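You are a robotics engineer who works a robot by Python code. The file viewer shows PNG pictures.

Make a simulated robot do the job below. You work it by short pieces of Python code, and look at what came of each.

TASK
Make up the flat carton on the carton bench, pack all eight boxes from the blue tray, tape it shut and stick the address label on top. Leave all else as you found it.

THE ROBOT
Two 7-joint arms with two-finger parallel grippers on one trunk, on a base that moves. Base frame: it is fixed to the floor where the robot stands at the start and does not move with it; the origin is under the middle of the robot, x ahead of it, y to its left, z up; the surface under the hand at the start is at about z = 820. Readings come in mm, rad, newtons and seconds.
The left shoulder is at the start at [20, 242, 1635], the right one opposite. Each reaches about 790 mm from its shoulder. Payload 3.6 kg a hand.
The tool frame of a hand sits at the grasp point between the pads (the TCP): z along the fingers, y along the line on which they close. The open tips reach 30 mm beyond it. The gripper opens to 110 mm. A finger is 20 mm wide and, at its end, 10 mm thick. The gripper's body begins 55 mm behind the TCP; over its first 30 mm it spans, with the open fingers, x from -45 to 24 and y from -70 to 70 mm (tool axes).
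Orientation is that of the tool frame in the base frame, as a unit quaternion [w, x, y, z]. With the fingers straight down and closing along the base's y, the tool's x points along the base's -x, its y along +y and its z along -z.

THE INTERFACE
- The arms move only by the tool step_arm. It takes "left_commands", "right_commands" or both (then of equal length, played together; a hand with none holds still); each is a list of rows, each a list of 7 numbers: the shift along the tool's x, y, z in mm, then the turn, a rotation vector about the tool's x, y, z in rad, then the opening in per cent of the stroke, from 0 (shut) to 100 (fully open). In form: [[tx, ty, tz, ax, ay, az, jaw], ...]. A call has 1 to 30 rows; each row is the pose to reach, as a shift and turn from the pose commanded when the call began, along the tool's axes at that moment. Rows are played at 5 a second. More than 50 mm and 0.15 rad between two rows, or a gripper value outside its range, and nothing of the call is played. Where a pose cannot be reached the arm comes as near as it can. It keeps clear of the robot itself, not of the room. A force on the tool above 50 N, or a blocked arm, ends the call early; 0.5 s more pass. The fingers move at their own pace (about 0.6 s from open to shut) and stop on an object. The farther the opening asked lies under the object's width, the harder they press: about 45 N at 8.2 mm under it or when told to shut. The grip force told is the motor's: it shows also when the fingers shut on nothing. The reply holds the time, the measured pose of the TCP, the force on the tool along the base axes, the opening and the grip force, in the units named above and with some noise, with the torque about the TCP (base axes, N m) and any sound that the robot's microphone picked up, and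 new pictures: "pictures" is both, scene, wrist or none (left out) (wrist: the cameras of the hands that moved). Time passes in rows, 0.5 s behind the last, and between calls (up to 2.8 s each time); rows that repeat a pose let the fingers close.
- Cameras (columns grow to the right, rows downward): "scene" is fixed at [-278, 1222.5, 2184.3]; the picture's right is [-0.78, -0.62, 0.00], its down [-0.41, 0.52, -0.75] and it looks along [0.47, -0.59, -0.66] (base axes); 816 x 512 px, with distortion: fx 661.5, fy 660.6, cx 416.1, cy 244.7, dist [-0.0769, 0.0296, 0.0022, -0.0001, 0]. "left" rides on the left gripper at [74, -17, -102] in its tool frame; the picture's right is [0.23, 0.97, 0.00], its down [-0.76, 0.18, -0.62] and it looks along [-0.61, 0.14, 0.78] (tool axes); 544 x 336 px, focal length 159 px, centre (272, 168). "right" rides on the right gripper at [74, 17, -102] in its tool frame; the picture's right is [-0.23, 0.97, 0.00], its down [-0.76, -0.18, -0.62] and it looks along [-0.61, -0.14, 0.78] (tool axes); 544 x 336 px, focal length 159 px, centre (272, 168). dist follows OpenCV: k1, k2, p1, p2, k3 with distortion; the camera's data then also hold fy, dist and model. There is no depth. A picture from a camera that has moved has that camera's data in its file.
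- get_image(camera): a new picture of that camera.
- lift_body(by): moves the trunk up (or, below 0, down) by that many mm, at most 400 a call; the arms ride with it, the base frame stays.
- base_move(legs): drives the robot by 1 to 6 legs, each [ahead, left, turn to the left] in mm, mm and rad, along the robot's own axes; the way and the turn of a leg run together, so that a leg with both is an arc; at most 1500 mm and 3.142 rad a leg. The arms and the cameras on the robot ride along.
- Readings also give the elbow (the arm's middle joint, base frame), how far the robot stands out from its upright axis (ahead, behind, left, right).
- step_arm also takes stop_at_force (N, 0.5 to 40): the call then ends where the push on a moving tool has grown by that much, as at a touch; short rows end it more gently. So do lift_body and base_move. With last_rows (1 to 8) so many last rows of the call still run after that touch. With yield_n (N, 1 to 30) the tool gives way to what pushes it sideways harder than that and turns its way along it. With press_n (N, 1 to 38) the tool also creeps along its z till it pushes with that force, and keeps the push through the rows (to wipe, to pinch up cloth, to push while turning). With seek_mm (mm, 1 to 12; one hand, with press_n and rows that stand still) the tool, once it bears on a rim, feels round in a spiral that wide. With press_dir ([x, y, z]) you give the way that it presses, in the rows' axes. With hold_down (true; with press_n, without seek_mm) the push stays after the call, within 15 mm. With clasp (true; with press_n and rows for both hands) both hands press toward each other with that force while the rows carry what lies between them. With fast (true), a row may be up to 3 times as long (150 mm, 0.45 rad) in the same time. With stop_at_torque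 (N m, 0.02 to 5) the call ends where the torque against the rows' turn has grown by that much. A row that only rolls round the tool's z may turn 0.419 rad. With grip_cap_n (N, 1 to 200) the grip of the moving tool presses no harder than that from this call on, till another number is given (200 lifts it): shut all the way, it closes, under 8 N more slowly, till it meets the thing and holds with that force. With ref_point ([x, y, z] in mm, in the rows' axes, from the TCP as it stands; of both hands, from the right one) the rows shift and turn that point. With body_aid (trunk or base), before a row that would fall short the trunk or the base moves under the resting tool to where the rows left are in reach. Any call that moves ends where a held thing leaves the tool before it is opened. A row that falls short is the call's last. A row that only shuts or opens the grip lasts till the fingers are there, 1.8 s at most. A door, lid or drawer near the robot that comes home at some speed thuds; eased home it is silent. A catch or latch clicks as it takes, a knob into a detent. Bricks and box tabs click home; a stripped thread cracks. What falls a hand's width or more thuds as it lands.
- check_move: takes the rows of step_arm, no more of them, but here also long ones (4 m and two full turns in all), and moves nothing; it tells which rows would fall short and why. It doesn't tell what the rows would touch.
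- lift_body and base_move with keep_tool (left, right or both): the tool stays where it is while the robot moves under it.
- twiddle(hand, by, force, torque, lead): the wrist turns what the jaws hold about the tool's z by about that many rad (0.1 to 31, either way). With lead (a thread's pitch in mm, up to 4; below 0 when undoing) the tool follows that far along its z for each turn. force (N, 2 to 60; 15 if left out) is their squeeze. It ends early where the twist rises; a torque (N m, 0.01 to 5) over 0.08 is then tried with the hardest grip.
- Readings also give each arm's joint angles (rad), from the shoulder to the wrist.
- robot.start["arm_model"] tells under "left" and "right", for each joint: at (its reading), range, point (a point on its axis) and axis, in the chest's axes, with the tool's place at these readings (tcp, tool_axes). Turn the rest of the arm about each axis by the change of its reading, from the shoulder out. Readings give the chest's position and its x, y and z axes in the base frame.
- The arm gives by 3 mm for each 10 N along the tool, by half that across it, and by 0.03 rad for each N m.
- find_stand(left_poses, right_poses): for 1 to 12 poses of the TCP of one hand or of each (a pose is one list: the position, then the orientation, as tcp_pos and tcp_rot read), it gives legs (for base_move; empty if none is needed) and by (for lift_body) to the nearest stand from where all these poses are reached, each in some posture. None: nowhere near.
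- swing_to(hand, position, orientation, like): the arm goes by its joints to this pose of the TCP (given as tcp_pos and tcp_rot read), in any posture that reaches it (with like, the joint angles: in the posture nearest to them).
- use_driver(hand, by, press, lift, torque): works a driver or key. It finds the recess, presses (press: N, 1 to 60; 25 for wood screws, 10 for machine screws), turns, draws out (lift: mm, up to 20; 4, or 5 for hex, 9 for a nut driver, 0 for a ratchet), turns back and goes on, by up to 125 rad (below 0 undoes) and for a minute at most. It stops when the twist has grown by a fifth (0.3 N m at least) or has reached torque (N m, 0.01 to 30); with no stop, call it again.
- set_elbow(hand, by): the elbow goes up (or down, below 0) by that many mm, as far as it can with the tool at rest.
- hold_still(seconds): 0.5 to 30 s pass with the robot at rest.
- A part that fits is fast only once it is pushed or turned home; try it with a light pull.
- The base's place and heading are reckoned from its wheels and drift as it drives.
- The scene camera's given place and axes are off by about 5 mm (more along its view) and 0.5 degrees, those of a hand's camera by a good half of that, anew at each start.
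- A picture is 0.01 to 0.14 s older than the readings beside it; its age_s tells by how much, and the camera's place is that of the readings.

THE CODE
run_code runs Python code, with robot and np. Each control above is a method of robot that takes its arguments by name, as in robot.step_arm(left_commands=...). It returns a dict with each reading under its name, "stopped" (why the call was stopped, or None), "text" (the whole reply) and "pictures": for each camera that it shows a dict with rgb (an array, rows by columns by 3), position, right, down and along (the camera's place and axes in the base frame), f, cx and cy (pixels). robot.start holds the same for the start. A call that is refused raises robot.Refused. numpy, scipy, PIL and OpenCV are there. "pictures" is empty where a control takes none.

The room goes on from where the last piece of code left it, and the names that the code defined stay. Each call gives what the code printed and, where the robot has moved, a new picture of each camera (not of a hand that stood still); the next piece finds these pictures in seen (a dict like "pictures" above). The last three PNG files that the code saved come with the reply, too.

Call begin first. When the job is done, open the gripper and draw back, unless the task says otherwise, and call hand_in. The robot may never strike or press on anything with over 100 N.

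Request:
begin()

```text
The code runs in /workdir/runs/start0.
time_s: 0.0
left_tcp_pos: [393.4, 120.1, 1227.9]
left_tcp_rot: [0.001, 0.0, 1.0, 0.001]
left_ft_force: [-0.1, 0.3, 0.7]
left_torque: [0.0, -0.03, -0.03]
left_finger_gap: 110.0
left_gripper_force: 0.0
left_joint angles: [0.314, 0.045, -0.442, 1.656, 1.15, -2.48, 1.442]
left_elbow: [140.4, 242.2, 1344.4]
right_tcp_pos: [358.2, -204.4, 1184.7]
right_tcp_rot: [-0.001, 0.0, 1.0, 0.0]
right_ft_force: [0.1, -0.3, -0.5]
right_torque: [-0.02, 0.03, -0.01]
right_finger_gap: 110.2
right_gripper_force: 0.2
right_joint angles: [0.075, -0.079, -0.051, 1.756, 0.777, -2.321, 0.892]
right_elbow: [72.5, -214.7, 1325.1]
trunk travel left (down, up): [-748.0, 15.0]
robot x, y, heading: [-0.0, -3.4, 0.001]
stands out: [443.0, 317.0, 305.0, 299.0]
chest position: [1.2, 0.1, 1635.9]
chest axes: [[1.0, 0.0, 0.0], [0.0, 1.0, 0.0], [0.0, 0.0, 1.0]]
at 0 s; pictures: scene, right, left
```

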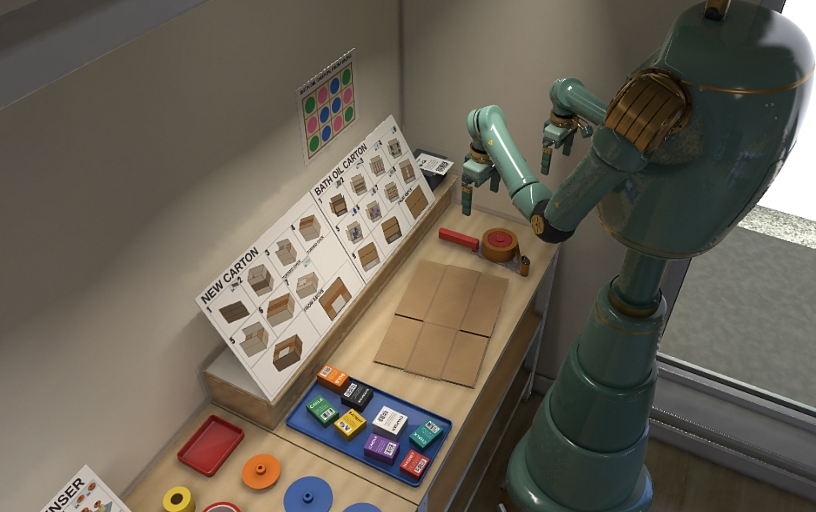

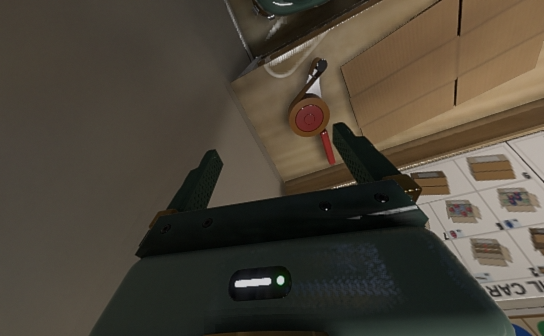

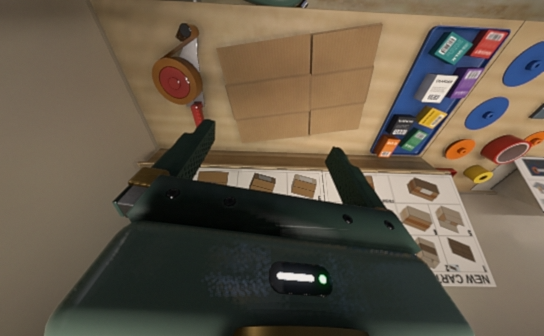

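```python
from PIL import Image
import cv2, json
print(robot.start.keys())
p = robot.start['pictures']
for k,v in p.items():
    print(k, {kk:(vv if kk!='rgb' else vv.shape) for kk,vv in v.items()})
def crop(img, box, s, name):
    im = Image.fromarray(img).crop(box)
    im = im.resize((int(im.width*s), int(im.height*s)), Image.LANCZOS)
    im.save(name)
crop(p['scene']['rgb'], (180,100,470,410), 4, 'a.png')
crop(p['scene']['rgb'], (270,200,570,500), 4, 'b.png')
print(robot.start['arm_model'])
print(robot.start['text'])
```

```text
dict_keys(['stopped', 'text', 'time_s', 'left_tcp_pos', 'left_tcp_rot', 'left_ft_force', 'left_torque', 'left_finger_gap', 'left_gripper_force', 'left_joint angles', 'left_elbow', 'right_tcp_pos', 'right_tcp_rot', 'right_ft_force', 'right_torque', 'right_finger_gap', 'right_gripper_force', 'right_joint angles', 'right_elbow', 'trunk travel left (down, up)', 'robot x, y, heading', 'stands out', 'chest position', 'chest axes', 'pictures', 'arm_model'])
scene {'position': array([-278. , 1222.5, 2184.3]), 'right': array([-0.7843, -0.6204,  0.    ]), 'down': array([-0.4079,  0.5157, -0.7534]), 'along': array([ 0.4674, -0.5909, -0.6576]), 'f': 661.5, 'cx': 416.1, 'cy': 244.7, 'fy': 660.6, 'dist': array([-0.0769,  0.0296,  0.0022, -0.0001,  0.    ]), 'model': 'radial', 'age_s': 0.034, 'rgb': (512, 816, 3)}
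right {'position': array([ 285.3, -185.9, 1286.2]), 'right': array([ 2.273e-01,  9.738e-01, -3.000e-04]), 'down': array([ 0.7624, -0.1777,  0.6223]), 'along': array([ 0.6059, -0.1417, -0.7828]), 'f': 159.0, 'cx': 272.0, 'cy': 168.0, 'age_s': 0.041, 'rgb': (336, 544, 3)}
left {'position': array([ 320.5,  102.7, 1329.5]), 'right': array([-2.288e-01,  9.735e-01,  1.000e-04]), 'down': array([0.7605, 0.1786, 0.6243]), 'along': array([ 0.6077,  0.1429, -0.7812]), 'f': 159.0, 'cx': 272.0, 'cy': 168.0, 'age_s': 0.026, 'rgb': (336, 544, 3)}
{'left': {'at': [0.31346, 0.04485, -0.44122, 1.65579, 1.15087, -2.47924, 1.44234], 'range': [[-1.15192, 2.96706], [-0.40143, 2.56563], [-2.56563, 2.56563], [0.03491, 2.51327], [-2.86234, 2.86234], [-2.86234, 2.86234], [-3.00197, 3.00197]], 'point': [[19.5, 173.7, 0.3], [19.5, 241.7, 0.3], [48.4, 245.9, -88.7], [141.0, 243.3, -288.6], [229.2, 204.0, -284.2], [393.0, 120.0, -217.5], [393.0, 120.0, -272.5]], 'axis': [[0.0, -1.0, 0.0], [0.9512, 0.0, 0.3086], [-0.3083, -0.0448, 0.9502], [-0.3936, -0.9034, -0.1703], [-0.8367, 0.4288, -0.3406], [-0.8585, -0.111, 0.5007], [0.0006, 0.0, 1.0]], 'slides': [False, False, False, False, False, False, False], 'tcp': [392.9, 120.0, -407.5], 'tool_axes': [[-1.0, -0.0002, 0.0006], [-0.0002, 1.0, 0.0], [-0.0006, 0.0, -1.0]]}, 'right': {'at': [0.07557, -0.07941, -0.05114, 1.7551, 0.77702, -2.32059, 0.89151], 'range': [[-1.15192, 2.96706], [-0.40143, 2.56563], [-2.56563, 2.56563], [0.03491, 2.51327], [-2.86234, 2.86234], [-2.86234, 2.86234], [-3.00197, 3.00197]], 'point': [[19.5, -173.7, 0.3], [19.5, -241.7, 0.3], [26.6, -234.3, -92.8], [72.1, -215.5, -307.5], [168.5, -209.7, -311.6], [357.5, -202.7, -260.5], [357.5, -202.7, -315.6]], 'axis': [[0.0, -1.0, 0.0], [-0.9971, 0.0, -0.0759], [0.0756, 0.0793, -0.994], [0.057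, -0.9955, -0.0751], [0.9648, 0.0356, 0.2606], [0.6736, -0.5439, -0.5004], [-0.0002, 0.0001, -1.0]], 'slides': [False, False, False, False, False, False, False], 'tcp': [357.4, -202.7, -450.6], 'tool_axes': [[-1.0, 0.0, 0.0002], [0.0, 1.0, 0.0001], [-0.0002, 0.0001, -1.0]]}}
time_s: 0.0
left_tcp_pos: [393.4, 120.1, 1227.9]
left_tcp_rot: [0.001, 0.0, 1.0, 0.001]
left_ft_force: [-0.1, 0.3, 0.7]
left_torque: [0.0, -0.03, -0.03]
left_finger_gap: 110.0
left_gripper_force: 0.0
left_joint angles: [0.314, 0.045, -0.442, 1.656, 1.15, -2.48, 1.442]
left_elbow: [140.4, 242.2, 1344.4]
right_tcp_pos: [358.2, -204.4, 1184.7]
right_tcp_rot: [-0.001, 0.0, 1.0, 0.0]
right_ft_force: [0.1, -0.3, -0.5]
right_torque: [-0.02, 0.03, -0.01]
right_finger_gap: 110.2
right_gripper_force: 0.2
right_joint angles: [0.075, -0.079, -0.051, 1.756, 0.777, -2.321, 0.892]
right_elbow: [72.5, -214.7, 1325.1]
trunk travel left (down, up): [-748.0, 15.0]
robot x, y, heading: [-0.0, -3.4, 0.001]
stands out: [443.0, 317.0, 305.0, 299.0]
chest position: [1.2, 0.1, 1635.9]
chest axes: [[1.0, 0.0, 0.0], [0.0, 1.0, 0.0], [0.0, 0.0, 1.0]]
at 0 s; pictures: a.png, b.png
```

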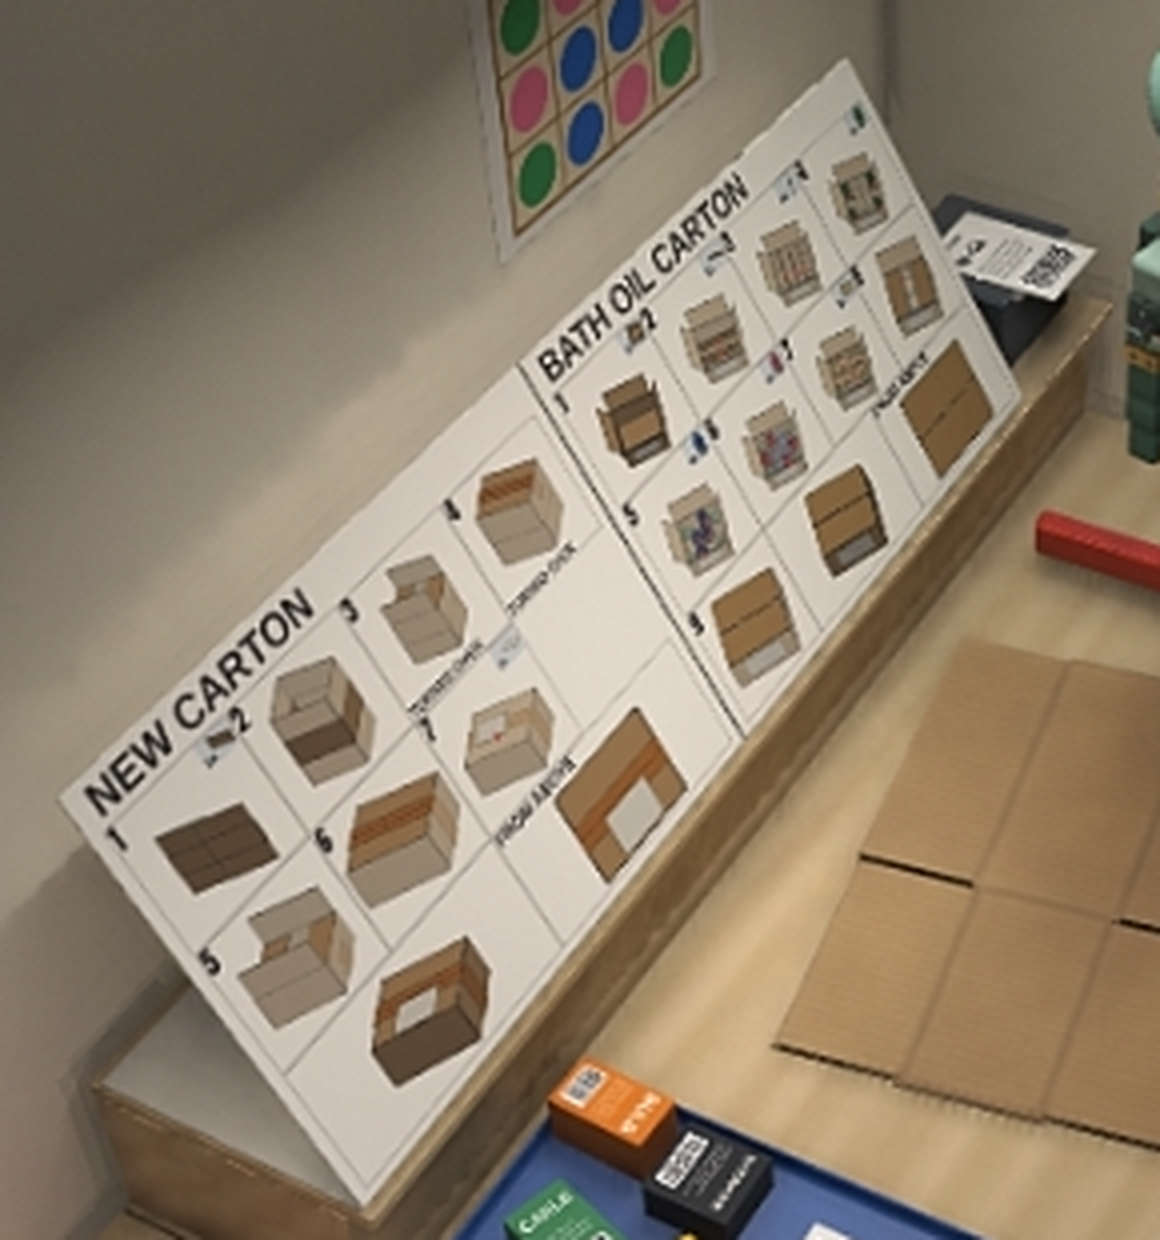

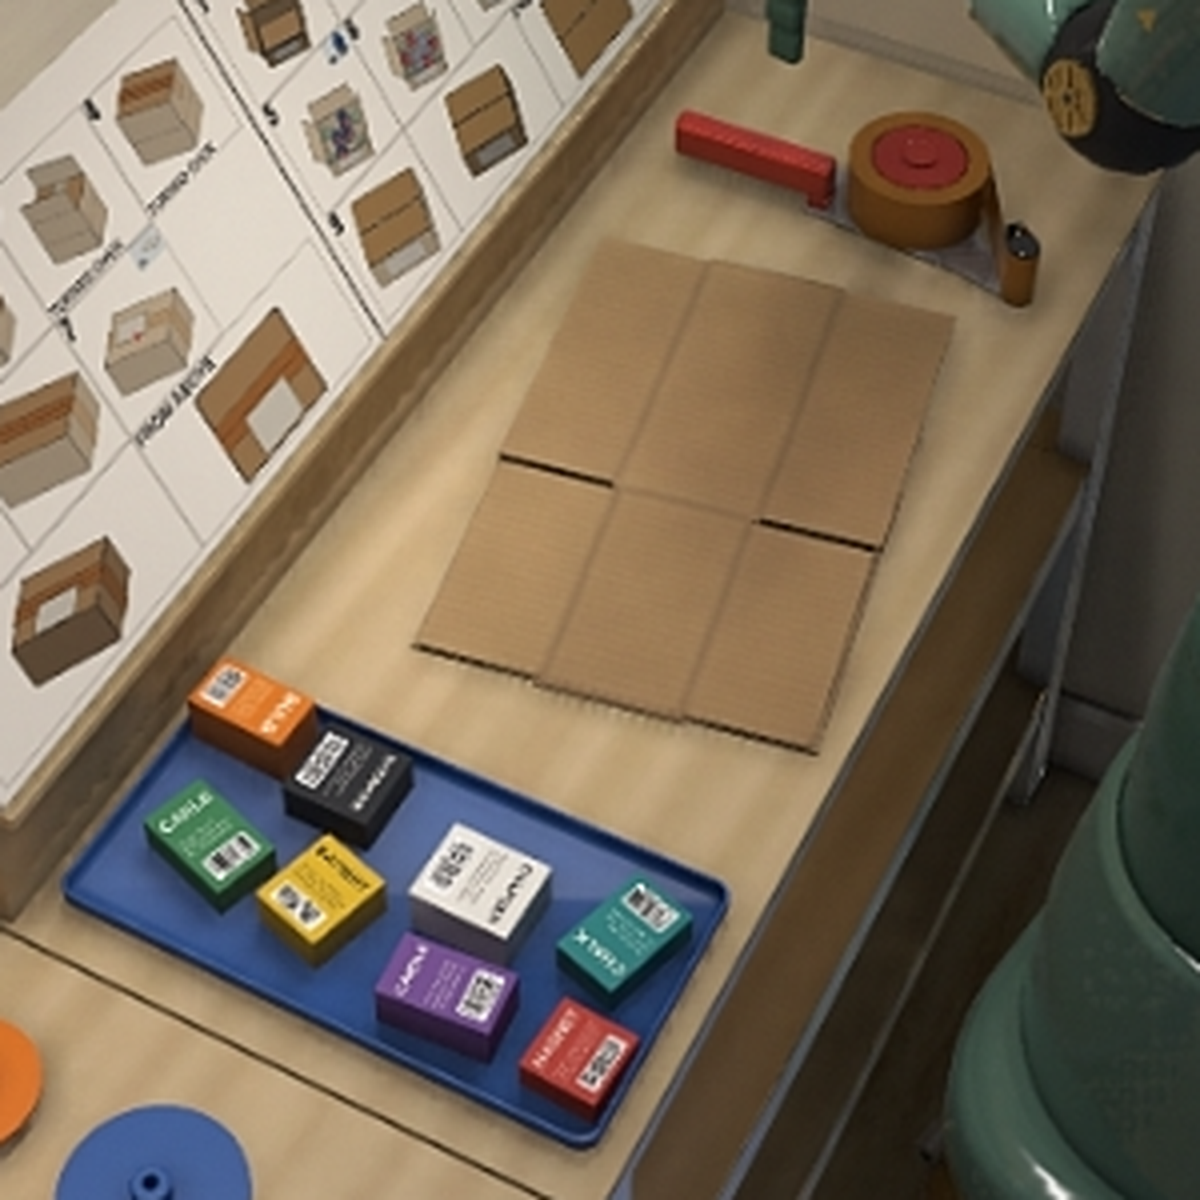

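```python
from scipy.spatial.transform import Rotation as Rot, Slerp
import time
np.set_printoptions(precision=3, suppress=True, linewidth=150)
def q2R(q): return Rot.from_quat([q[1],q[2],q[3],q[0]]).as_matrix()
def R2q(R):
    q=Rot.from_matrix(R).as_quat(); return [float(q[3]),float(q[0]),float(q[1]),float(q[2])]
def ray(cam,u,v):
    fy=cam.get('fy',cam['f'])
    if 'dist' in cam and cam['dist'] is not None:
        K=np.array([[cam['f'],0,cam['cx']],[0,fy,cam['cy']],[0,0,1.]])
        x,y=cv2.undistortPoints(np.array([[[u,v]]],float),K,np.array(cam['dist'],float))[0,0]
    else:
        x=(u-cam['cx'])/cam['f']; y=(v-cam['cy'])/fy
    d=x*np.array(cam['right'])+y*np.array(cam['down'])+np.array(cam['along'])
    return np.array(cam['position'],float), d/np.linalg.norm(d)
def onz(cam,u,v,z):
    o,d=ray(cam,u,v); return o+d*(z-o[2])/d[2]
def onplane(cam,u,v,p0,n):
    o,d=ray(cam,u,v); n=np.array(n,float); return o+d*((np.array(p0)-o)@n)/(d@n)
def proj(cam,P):
    P=np.atleast_2d(np.array(P,float))-np.array(cam['position'])
    z=P@np.array(cam['along']); x=P@np.array(cam['right'])/z; y=P@np.array(cam['down'])/z
    if 'dist' in cam and cam['dist'] is not None:
        k1,k2,p1,p2,k3=cam['dist']; r2=x*x+y*y; k=1+k1*r2+k2*r2*r2+k3*r2**3
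        x,y=x*k+2*p1*x*y+p2*(r2+2*x*x), y*k+p1*(r2+2*y*y)+2*p2*x*y
    return np.stack([cam['f']*x+cam['cx'], cam.get('fy',cam['f'])*y+cam['cy']],1)
def tri(obs):
    A=np.zeros((3,3));b=np.zeros(3); rs=[]
    for cam,u,v in obs:
        o,d=ray(cam,u,v); M=np.eye(3)-np.outer(d,d); A+=M; b+=M@o; rs.append((o,M))
    P=np.linalg.solve(A,b); return P,[round(float(np.linalg.norm(M@(P-o))),1) for o,M in rs]
sc=p['scene']
for nm,(u,v) in dict(c1=(270+608/4,200+238/4),c2=(270+955/4,200+317/4),c3=(270+817/4,200+748/4),c4=(270+415/4,200+645/4),
   s1=(270+500/4,200+457/4),s1b=(270+612/4,200+483/4),s2=(270+880/4,200+548/4),s2b=(270+758/4,200+520/4),
   edge1=(270+1160/4,200+185/4),edge2=(270+600/4,200+1195/4),back1=(270+725/4,200+15/4),back2=(270+10/4,200+915/4),
   trayA=(270+65/4,200+890/4),trayB=(270+585/4,200+1145/4),trayC=(270+728/4,200+890/4)).items():
    print(nm,onz(sc,u,v,824))
print(tri([(sc,270+955/4,200+317/4),(p['left'],217,48),(p['right'],341,66)]))
print(tri([(sc,270+817/4,200+748/4),(p['left'],381,24)]))
print(tri([(sc,270+415/4,200+645/4),(p['left'],359,128)]))
```

```text
c1 [632.126  42.9   824.   ]
c2 [377.803 -47.858 824.   ]
c3 [236.288 336.595 824.   ]
c4 [488.641 431.159 824.   ]
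s1 [551.677 268.552 824.   ]
s1b [475.368 239.329 824.   ]
s2 [297.043 173.871 824.   ]
s2b [376.395 204.438 824.   ]
edge1 [ 331.165 -273.768  824.   ]
edge2 [158.164 657.329 824.   ]
back1 [ 726.338 -238.109  824.   ]
back2 [543.163 736.515 824.   ]
trayA [530.284 703.711 824.   ]
trayB [183.029 639.098 824.   ]
trayC [218.666 455.783 824.   ]
(array([367.608, -31.927, 836.761]), [4.1, 5.8, 3.6])
(array([232.871, 342.111, 832.585]), [0.2, 0.2])
(array([478.305, 437.367, 834.314]), [4.0, 4.0])
at 0 s; pictures: none, as the robot has not moved
```

```python
crop(p['left']['rgb'], (0,0,544,336), 3, 'a.png')
crop(p['right']['rgb'], (0,0,544,336), 3, 'b.png')
crop(p['scene']['rgb'], (390,120,570,300), 6, 'c.png')
```

```text
at 0 s; pictures: a.png, b.png, c.png
```

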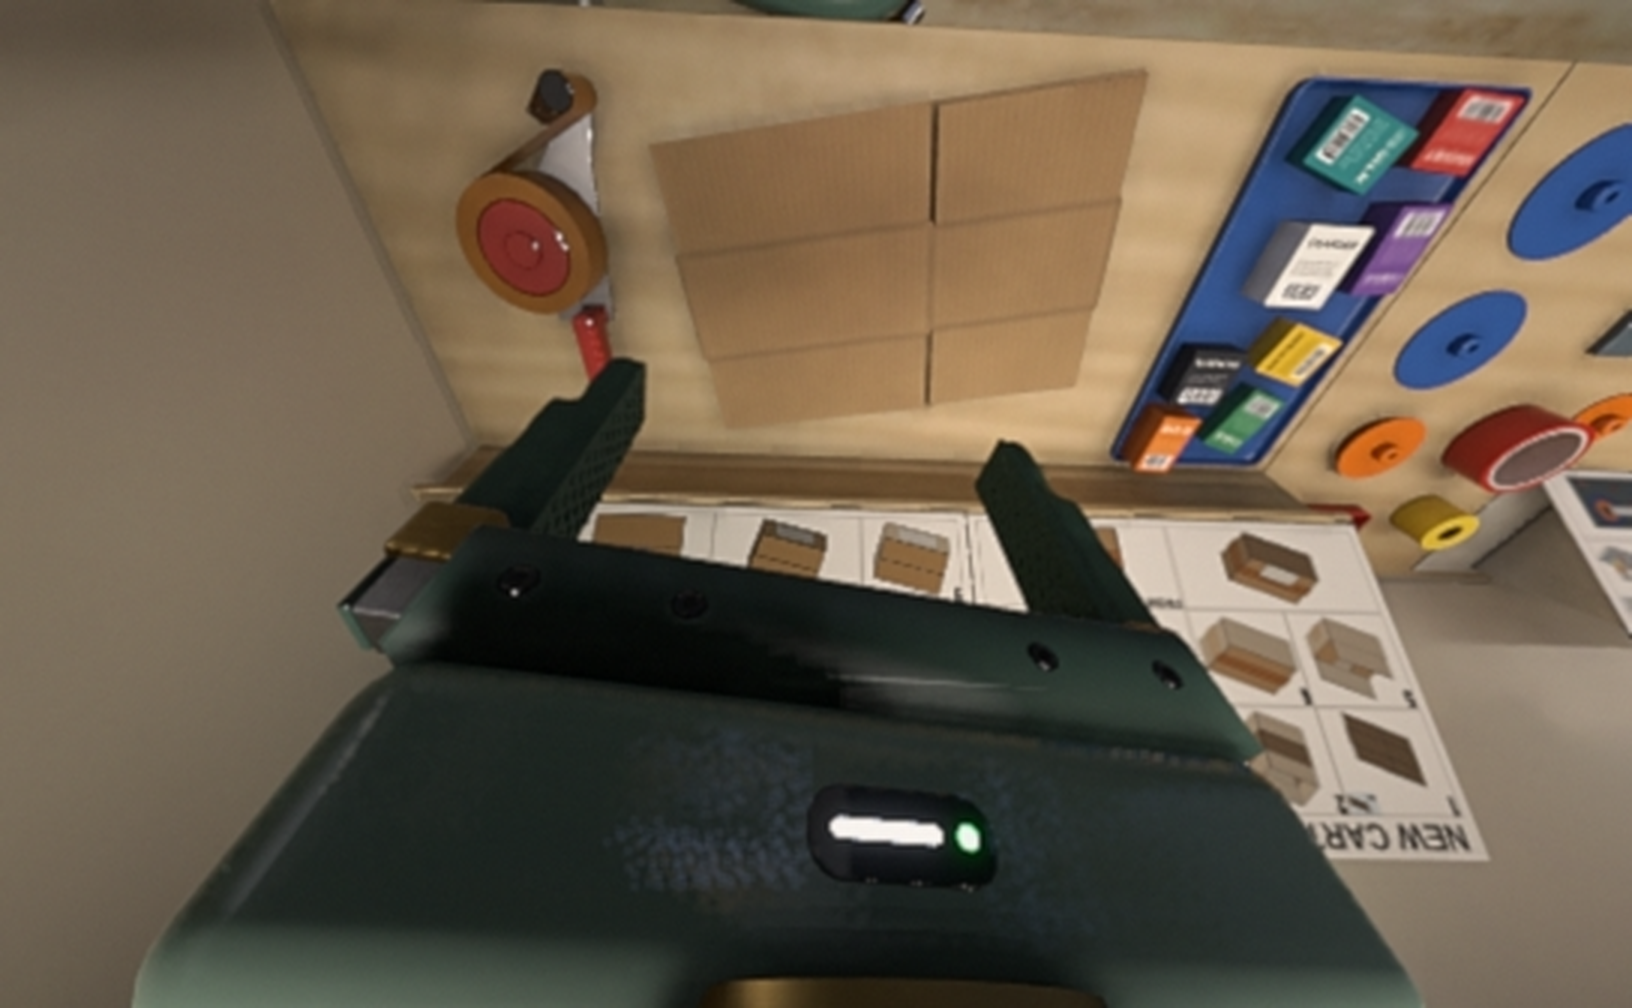

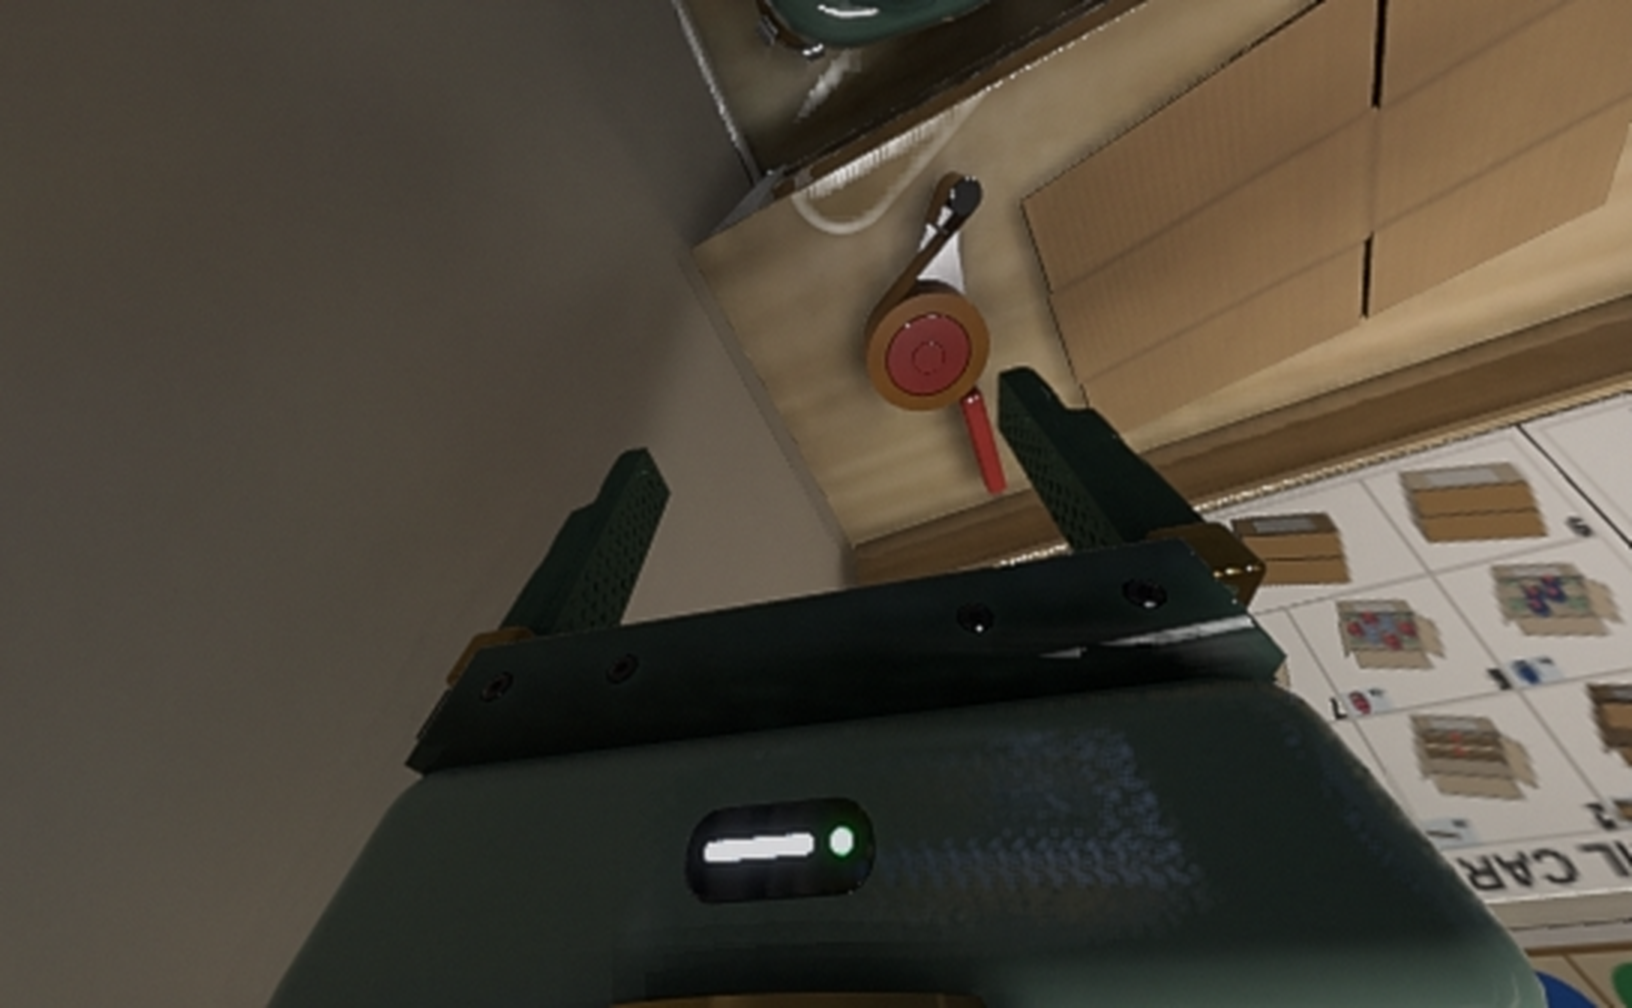

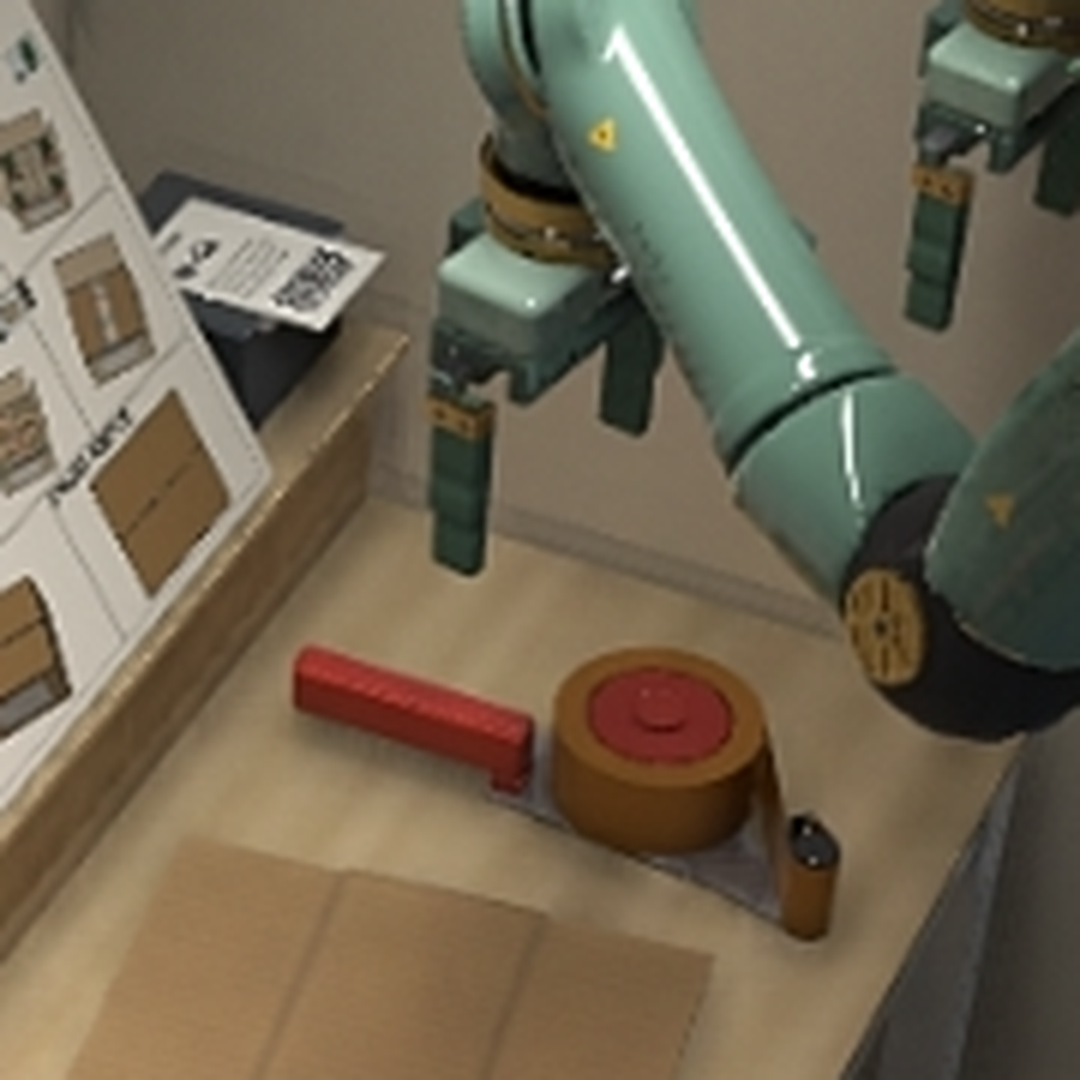

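```python
L=p['left'];Rr=p['right']
print('card TL',tri([(sc,180+58/4,100+797/4),(L,1490/3,860/3)]))
print('card BL',tri([(sc,180+362/4,100+1208/4),(L,1357/3,524/3)]))
print('card B mid',tri([(sc,180+745/4,100+740/4),(L,970/3,515/3),(Rr,1520/3,425/3)]))
print('ledge R',tri([(sc,390+408/6,120+340/6),(L,415/3,490/3)]))
print('ledge R bottom',tri([(sc,390+372/6,120+497/6),(L,480/3,447/3),(Rr,855/3,545/3)]))
print('handle end',tri([(sc,390+305/6,120+660/6),(Rr,997/3,490/3)]))
print('roll top',tri([(sc,390+657/6,120+705/6),(L,524/3,249/3),(Rr,928/3,357/3)]))
print('roller top',tri([(sc,390+813/6,120+845/6),(L,555/3,93/3),(Rr,964/3,197/3)]))
print('wall front', onz(Rr,695/3,248/3,820))
```

```text
card TL (array([ 665.225,  764.917, 1206.029]), [4.2, 4.2])
card BL (array([516.717, 737.378, 950.236]), [4.7, 4.7])
card B mid (array([597.729, 326.624, 948.93 ]), [4.7, 6.2, 4.8])
ledge R (array([ 691.358, -221.061,  954.621]), [4.8, 4.8])
ledge R bottom (array([ 720.268, -233.216,  828.181]), [4.4, 4.6, 1.8])
handle end (array([639.609, -63.368, 865.616]), [2.1, 2.1])
roll top (array([ 462.141, -123.85 ,  882.739]), [6.7, 7.3, 3.5])
roller top (array([349.698, -88.094, 879.46 ]), [4.3, 5.6, 3.3])
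wall front [ 343.359 -308.369  820.   ]
at 0 s; pictures: none, as the robot has not moved
```

```python
S={'r':robot.start}
def upd(r):
    S['r']=r; return r
def pose(h):
    r=S['r']; return np.array(r[h+'_tcp_pos'],float), q2R(r[h+'_tcp_rot'])
JAW={'left':100.,'right':100.}
def brief(r=None):
    r=r or S['r']
    for h in ('left','right'):
        P,R=np.array(r[h+'_tcp_pos']),q2R(r[h+'_tcp_rot'])
        print(h,P,'z',R[:,2].round(2),'x',R[:,0].round(2),'F',r[h+'_ft_force'],'T',r[h+'_torque'],'gap',r[h+'_finger_gap'],'gf',r[h+'_gripper_force'])
    extra=[l for l in r['text'].split('\n') if not l.startswith(('left_','right_','time_s','trunk travel','robot x','stands out','chest '))]
    print('  t',r['time_s'],'stopped',r['stopped'],extra)
def frame(z,x=None,y=None):
    z=np.array(z,float); z/=np.linalg.norm(z)
    if x is not None:
        x=np.array(x,float); x=x-z*(x@z); x/=np.linalg.norm(x); y=np.cross(z,x)
    else:
        y=np.array(y,float); y=y-z*(y@z); y/=np.linalg.norm(y); x=np.cross(y,z)
    return np.stack([x,y,z],1)
def interp(P0,R0,P1,R1,n):
    rv=Rot.from_matrix(R0.T@R1).as_rotvec()
    return [(P0+(P1-P0)*k/n, R0@Rot.from_rotvec(rv*k/n).as_matrix()) for k in range(1,n+1)]
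def nsteps(P0,R0,P1,R1,mm,rad):
    return max(1,int(np.ceil(np.linalg.norm(P1-P0)/mm)),int(np.ceil(np.linalg.norm(Rot.from_matrix(R0.T@R1).as_rotvec())/rad)))
def rows_for(h,poses,jaws):
    P0,R0=pose(h)
    return [[*map(float,R0.T@(P-P0)),*map(float,Rot.from_matrix(R0.T@R).as_rotvec()),float(j)] for (P,R),j in zip(poses,jaws)]
def play(paths,jaws=None,**kw):
    # paths: {hand:[(P,R),...]} equal lengths
    n=len(next(iter(paths.values()))); r=None
    jw={h:(jaws[h] if jaws and h in jaws else [JAW[h]]*n) for h in paths}
    nch=int(np.ceil(n/30)); sz=int(np.ceil(n/nch))
    for i in range(0,n,sz):
        a={h+'_commands':rows_for(h,paths[h][i:i+sz],jw[h][i:i+sz]) for h in paths}
        r=upd(robot.step_arm(**a,**kw))
        for h in paths: JAW[h]=jw[h][i:i+sz][-1]
        if r['stopped']: print('STOPPED:',r['stopped']); break
    return r
def mkpath(h,wps,mm=35,rad=0.11):
    P0,R0=pose(h); out=[]
    for w in wps:
        P1,R1=w
        P1=P0 if P1 is None else np.array(P1,float); R1=R0 if R1 is None else R1
        out+=interp(P0,R0,P1,R1,nsteps(P0,R0,P1,R1,mm,rad)); P0,R0=P1,R1
    return out
def move(h,P=None,R=None,jaw=None,mm=35,rad=0.11,hold=0,**kw):
    if jaw is not None: JAW[h]=jaw
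    pa=mkpath(h,[(P,R)],mm,rad); pa+=[pa[-1]]*hold
    return play({h:pa},**kw)
def moves(h,wps,jaw=None,mm=35,rad=0.11,hold=0,**kw):
    if jaw is not None: JAW[h]=jaw
    pa=mkpath(h,wps,mm,rad); pa+=[pa[-1]]*hold
    return play({h:pa},**kw)
def grip(h,jaw,n=2,**kw):
    JAW[h]=jaw
    return upd(robot.step_arm(**{h+'_commands':[[0,0,0,0,0,0,float(jaw)]]*n},**kw))
def check(h,wps):
    P0,R0=pose(h)
    poses=[(np.array(P,float),R) for P,R in wps]
    r=robot.check_move(**{h+'_commands':rows_for(h,poses,[JAW[h]]*len(poses))})
    return r['text']
def img(c):
    r=robot.get_image(camera=c); return r['pictures'][c]
def show(cam,name,box=None,s=3,rot=False,gain=1.0):
    a=cam['rgb']
    if gain!=1.0: a=np.clip(255*(a/255.)**(1/gain),0,255).astype(np.uint8)
    im=Image.fromarray(a)
    if box: im=im.crop(box)
    im=im.resize((int(im.width*s),int(im.height*s)),Image.LANCZOS)
    if rot: im=im.rotate(180)
    im.save(name)
CAMOFF={'left':np.array([74,-17,-102.]),'right':np.array([74,17,-102.])}
Rv=frame([0.695,0.135,-0.707],x=[-0.695,-0.135,-0.707])
print(check('left',[([528,543,1188],Rv)]))
r=moves('left',[([420,400,1228],Rv),([528,543,1188],Rv)]); brief()
c=img('left'); show(c,'a.png',(0,0,544,230),3,rot=True)
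```

```text
every row is in reach
left [ 528.5  543.8 1184.9] z [ 0.69  0.13 -0.71] x [-0.7  -0.13 -0.7 ] F [0.1, 0.4, 0.4] T [0.0, 0.0, -0.01] gap 110.0 gf 0.1
right [ 358.9 -202.  1182.9] z [-0.  0. -1.] x [-1.  0.  0.] F [0.1, 0.9, 0.4] T [-0.01, 0.01, 0.01] gap 110.2 gf 0.1
  t 3.5 stopped None ["left joints allow a turn about the tool's z of: [6.283, -4.887]"]
at 4 s; pictures: scene, left, a.png
```

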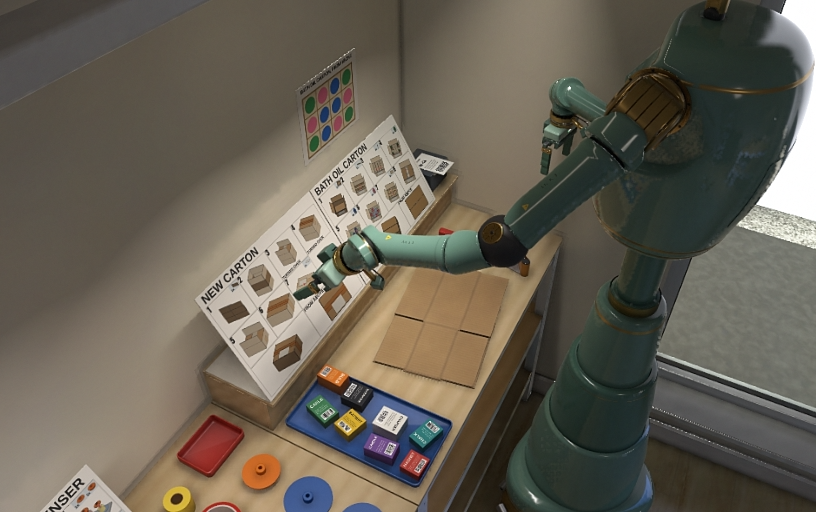

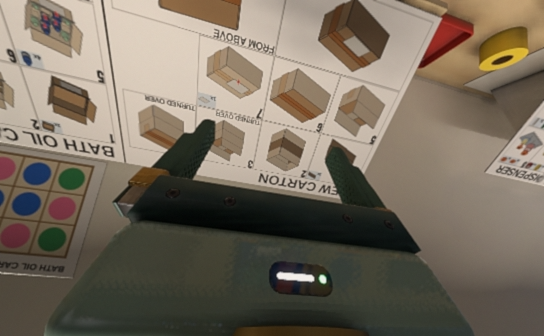

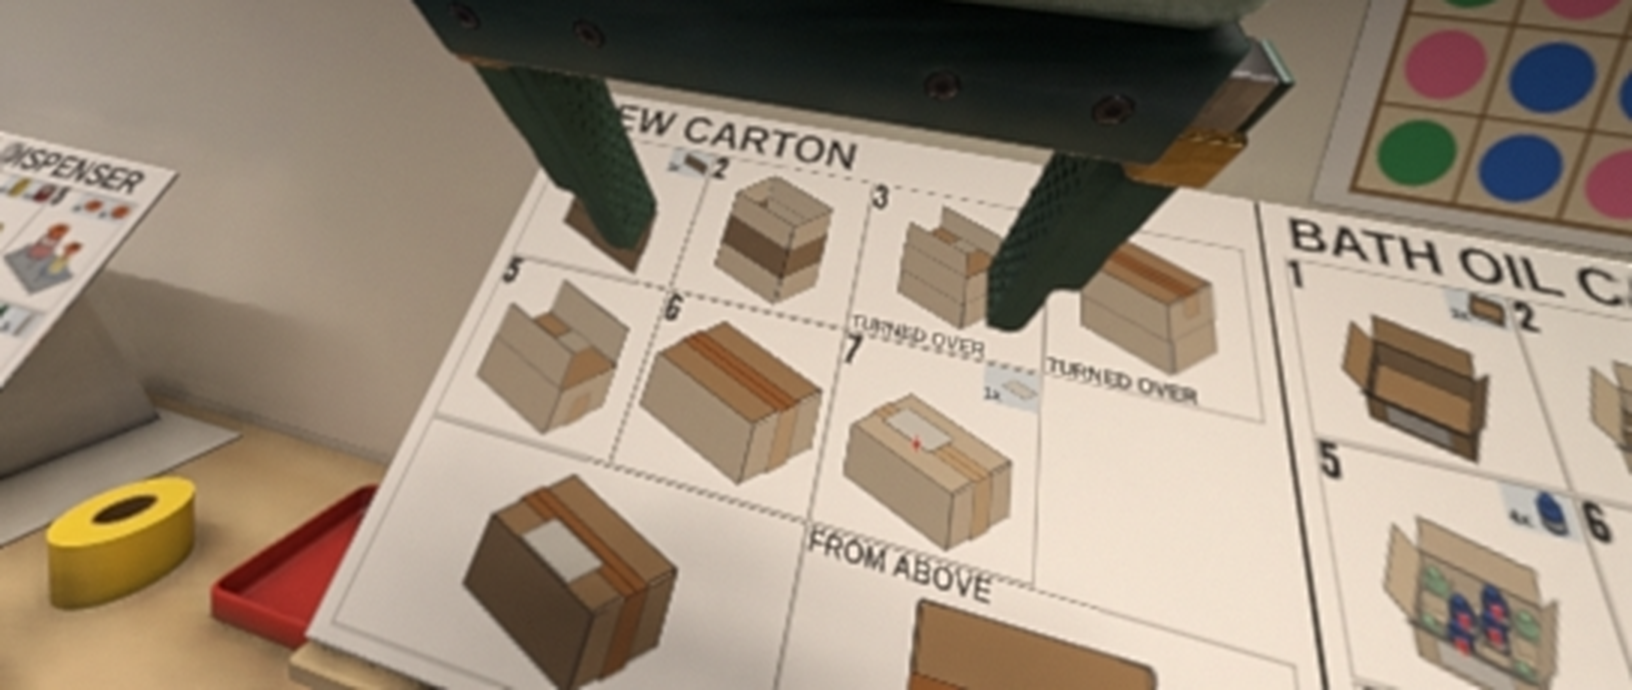

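```python
def rect(cam,O,ex,ey,W,H,s,name=None,gain=1.0):
    # O: top-left corner in 3D, ex right, ey down (unit), W,H mm, s px/mm
    uu,vv=np.meshgrid(np.arange(int(W*s))/s,np.arange(int(H*s))/s)
    P=np.array(O)[None,:]+uu.reshape(-1,1)*np.array(ex)+vv.reshape(-1,1)*np.array(ey)
    q=proj(cam,P).astype(np.float32)
    behind=((P-np.array(cam['position']))@np.array(cam['along']))<1
    q[behind]=-100
    a=cv2.remap(cam['rgb'],q[:,0].reshape(uu.shape),q[:,1].reshape(uu.shape),cv2.INTER_CUBIC)
    if gain!=1.0: a=np.clip(255*(a/255.)**(1/gain),0,255).astype(np.uint8)
    if name: Image.fromarray(a).save(name)
    return a
TL=np.array([665.,765,1206]);BL=np.array([517.,737,950]);BM=np.array([598.,327,949])
ex=(BM-BL)/np.linalg.norm(BM-BL); ey=(BL-TL); ey-=ex*(ey@ex); ey/=np.linalg.norm(ey); nn=np.cross(ey,ex); print(nn)
ims=[]
for a,b in [(130,90),(280,90),(210,230)]:
    tgt=TL+ex*a+ey*b
    campos=tgt+nn*200
    P=campos-Rv@CAMOFF['left']
    print(P,(P+30*Rv[:,2]-TL)@nn)
    move('left',P,Rv,hold=1)
    c=img('left'); ims.append(c)
rect(ims[0],TL+ex*0+ey*20,ex,ey,260,200,5,'a.png');
rect(ims[1],TL+ex*160+ey*20,ex,ey,260,200,5,'b.png');
rect(ims[2],TL+ex*0+ey*110,ex,ey,420,200,3.6,'c.png');
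```

```text
[-0.845 -0.168  0.507]
[ 595.264  635.576 1209.826] 53.617497284390105
[ 624.336  488.42  1209.468] 53.61749728439013
[ 541.065  543.616 1088.971] 53.617497284390055
at 7 s; pictures: scene, left, a.png, b.png, c.png
```

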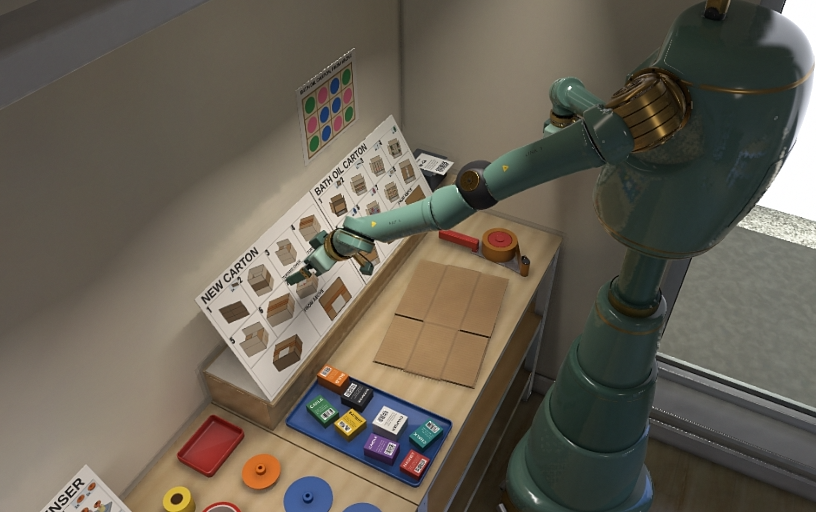

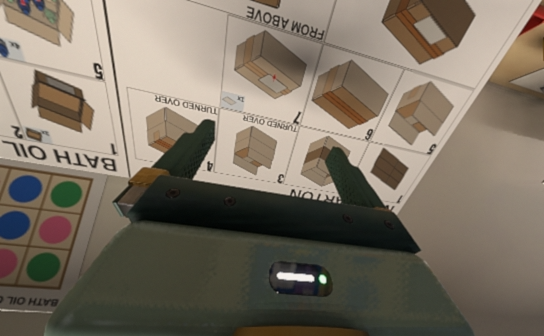

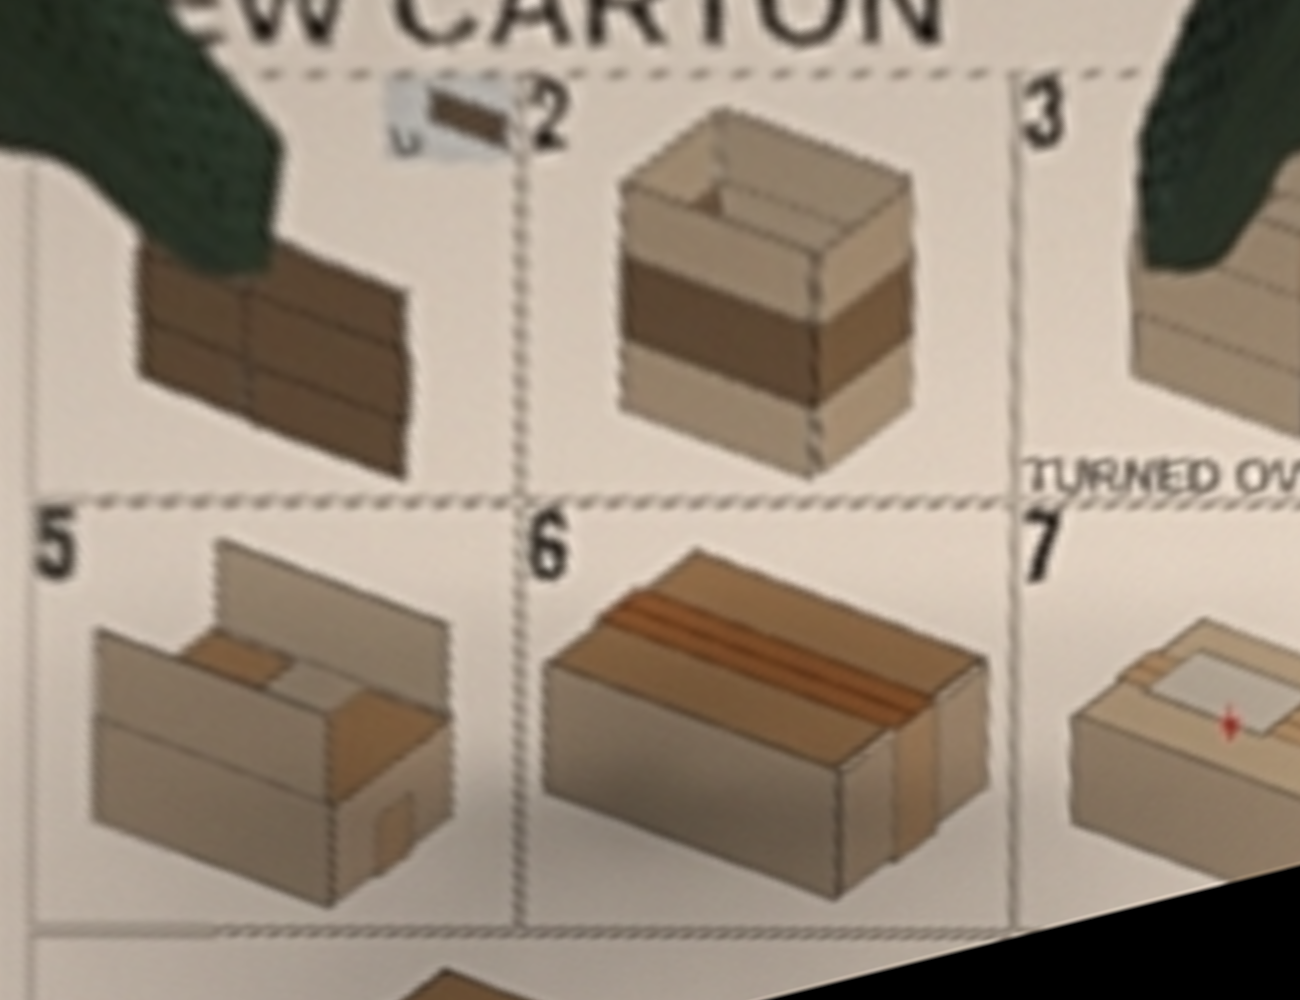

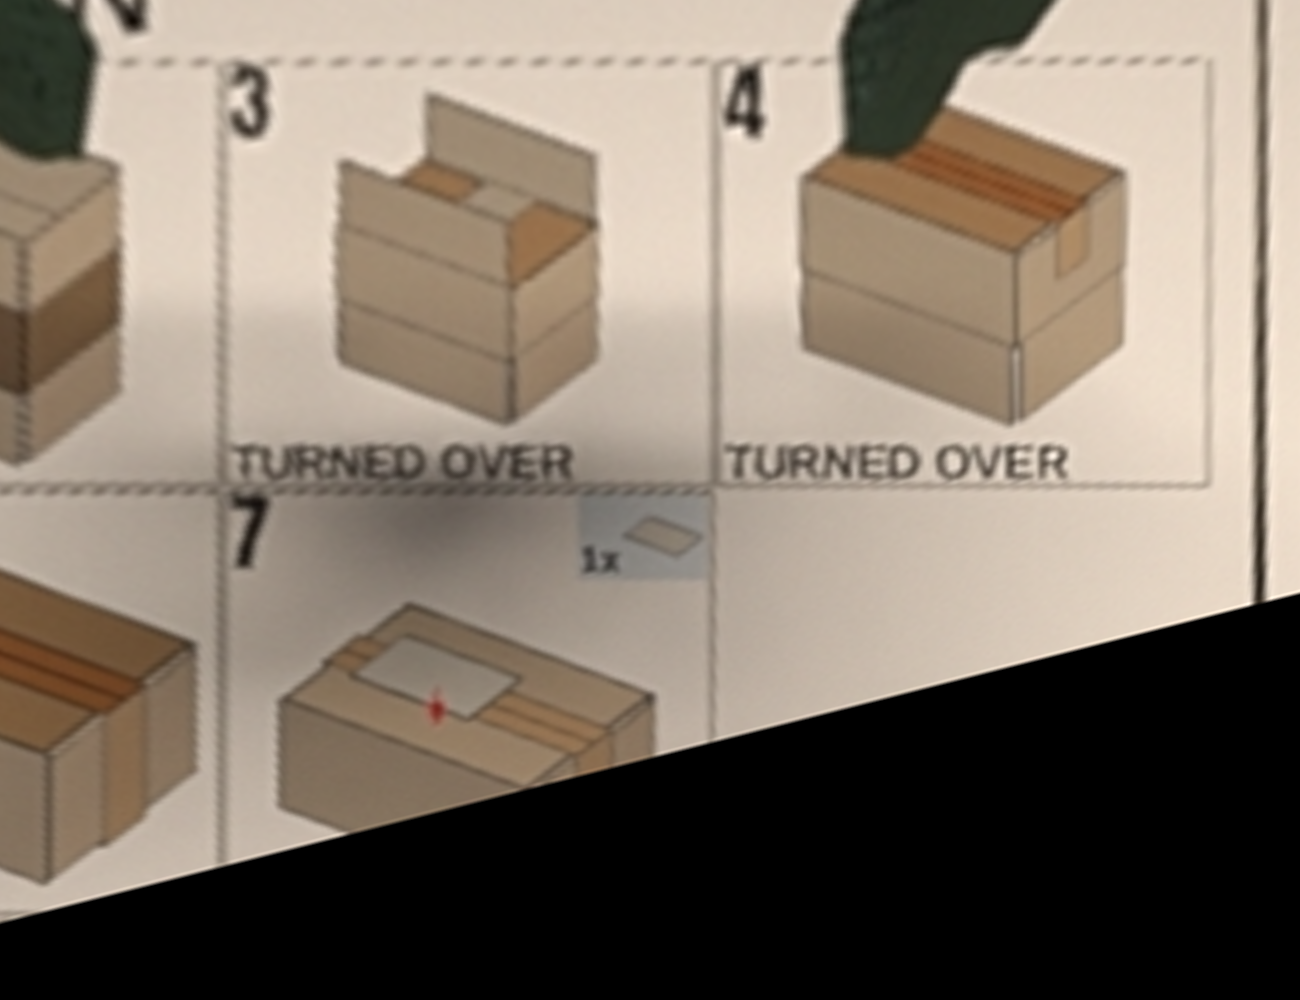

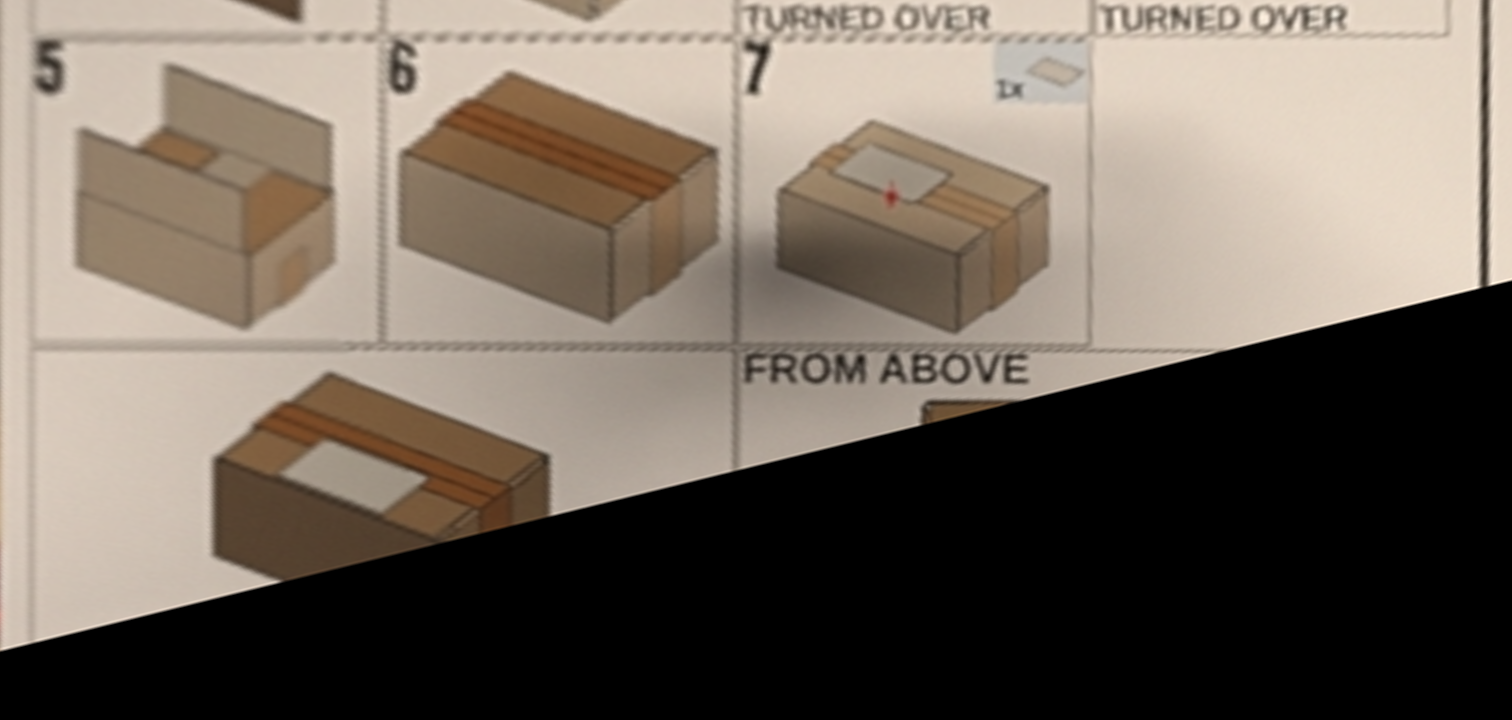

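```python
Rdown=frame([0,0,-1],x=[-1,0,0])
moves('left',[([440,480,1200],Rv),([380,240,1200],Rdown)])
r=upd(robot.base_move(legs=[[0,0,0.187],[0,150,0]])); brief(); print(r['robot x, y, heading'], r['stands out'], r['chest position'])
cl=img('left'); cr=img('right'); cs=img('scene')
show(cl,'a.png',(0,0,544,230),3,rot=True); show(cr,'b.png',(0,0,544,230),3,rot=True)
```

```text
left [ 300.1  457.6 1200.4] z [-0.01  0.   -1.  ] x [-0.98 -0.19  0.01] F [-0.2, -0.7, -0.2] T [-0.02, 0.01, -0.01] gap 110.0 gf 0.0
right [ 362.8   17.6 1184.3] z [ 0. -0. -1.] x [-0.98 -0.19  0.  ] F [0.3, 0.8, 0.2] T [0.0, -0.01, -0.01] gap 110.2 gf 0.1
  t 13.2 stopped None []
[-27.1, 143.3, 0.186] [435.0, 325.0, 488.0, 297.0] [-27.6, 147.5, 1634.4]
at 13 s; pictures: scene, right, left, a.png, b.png
```

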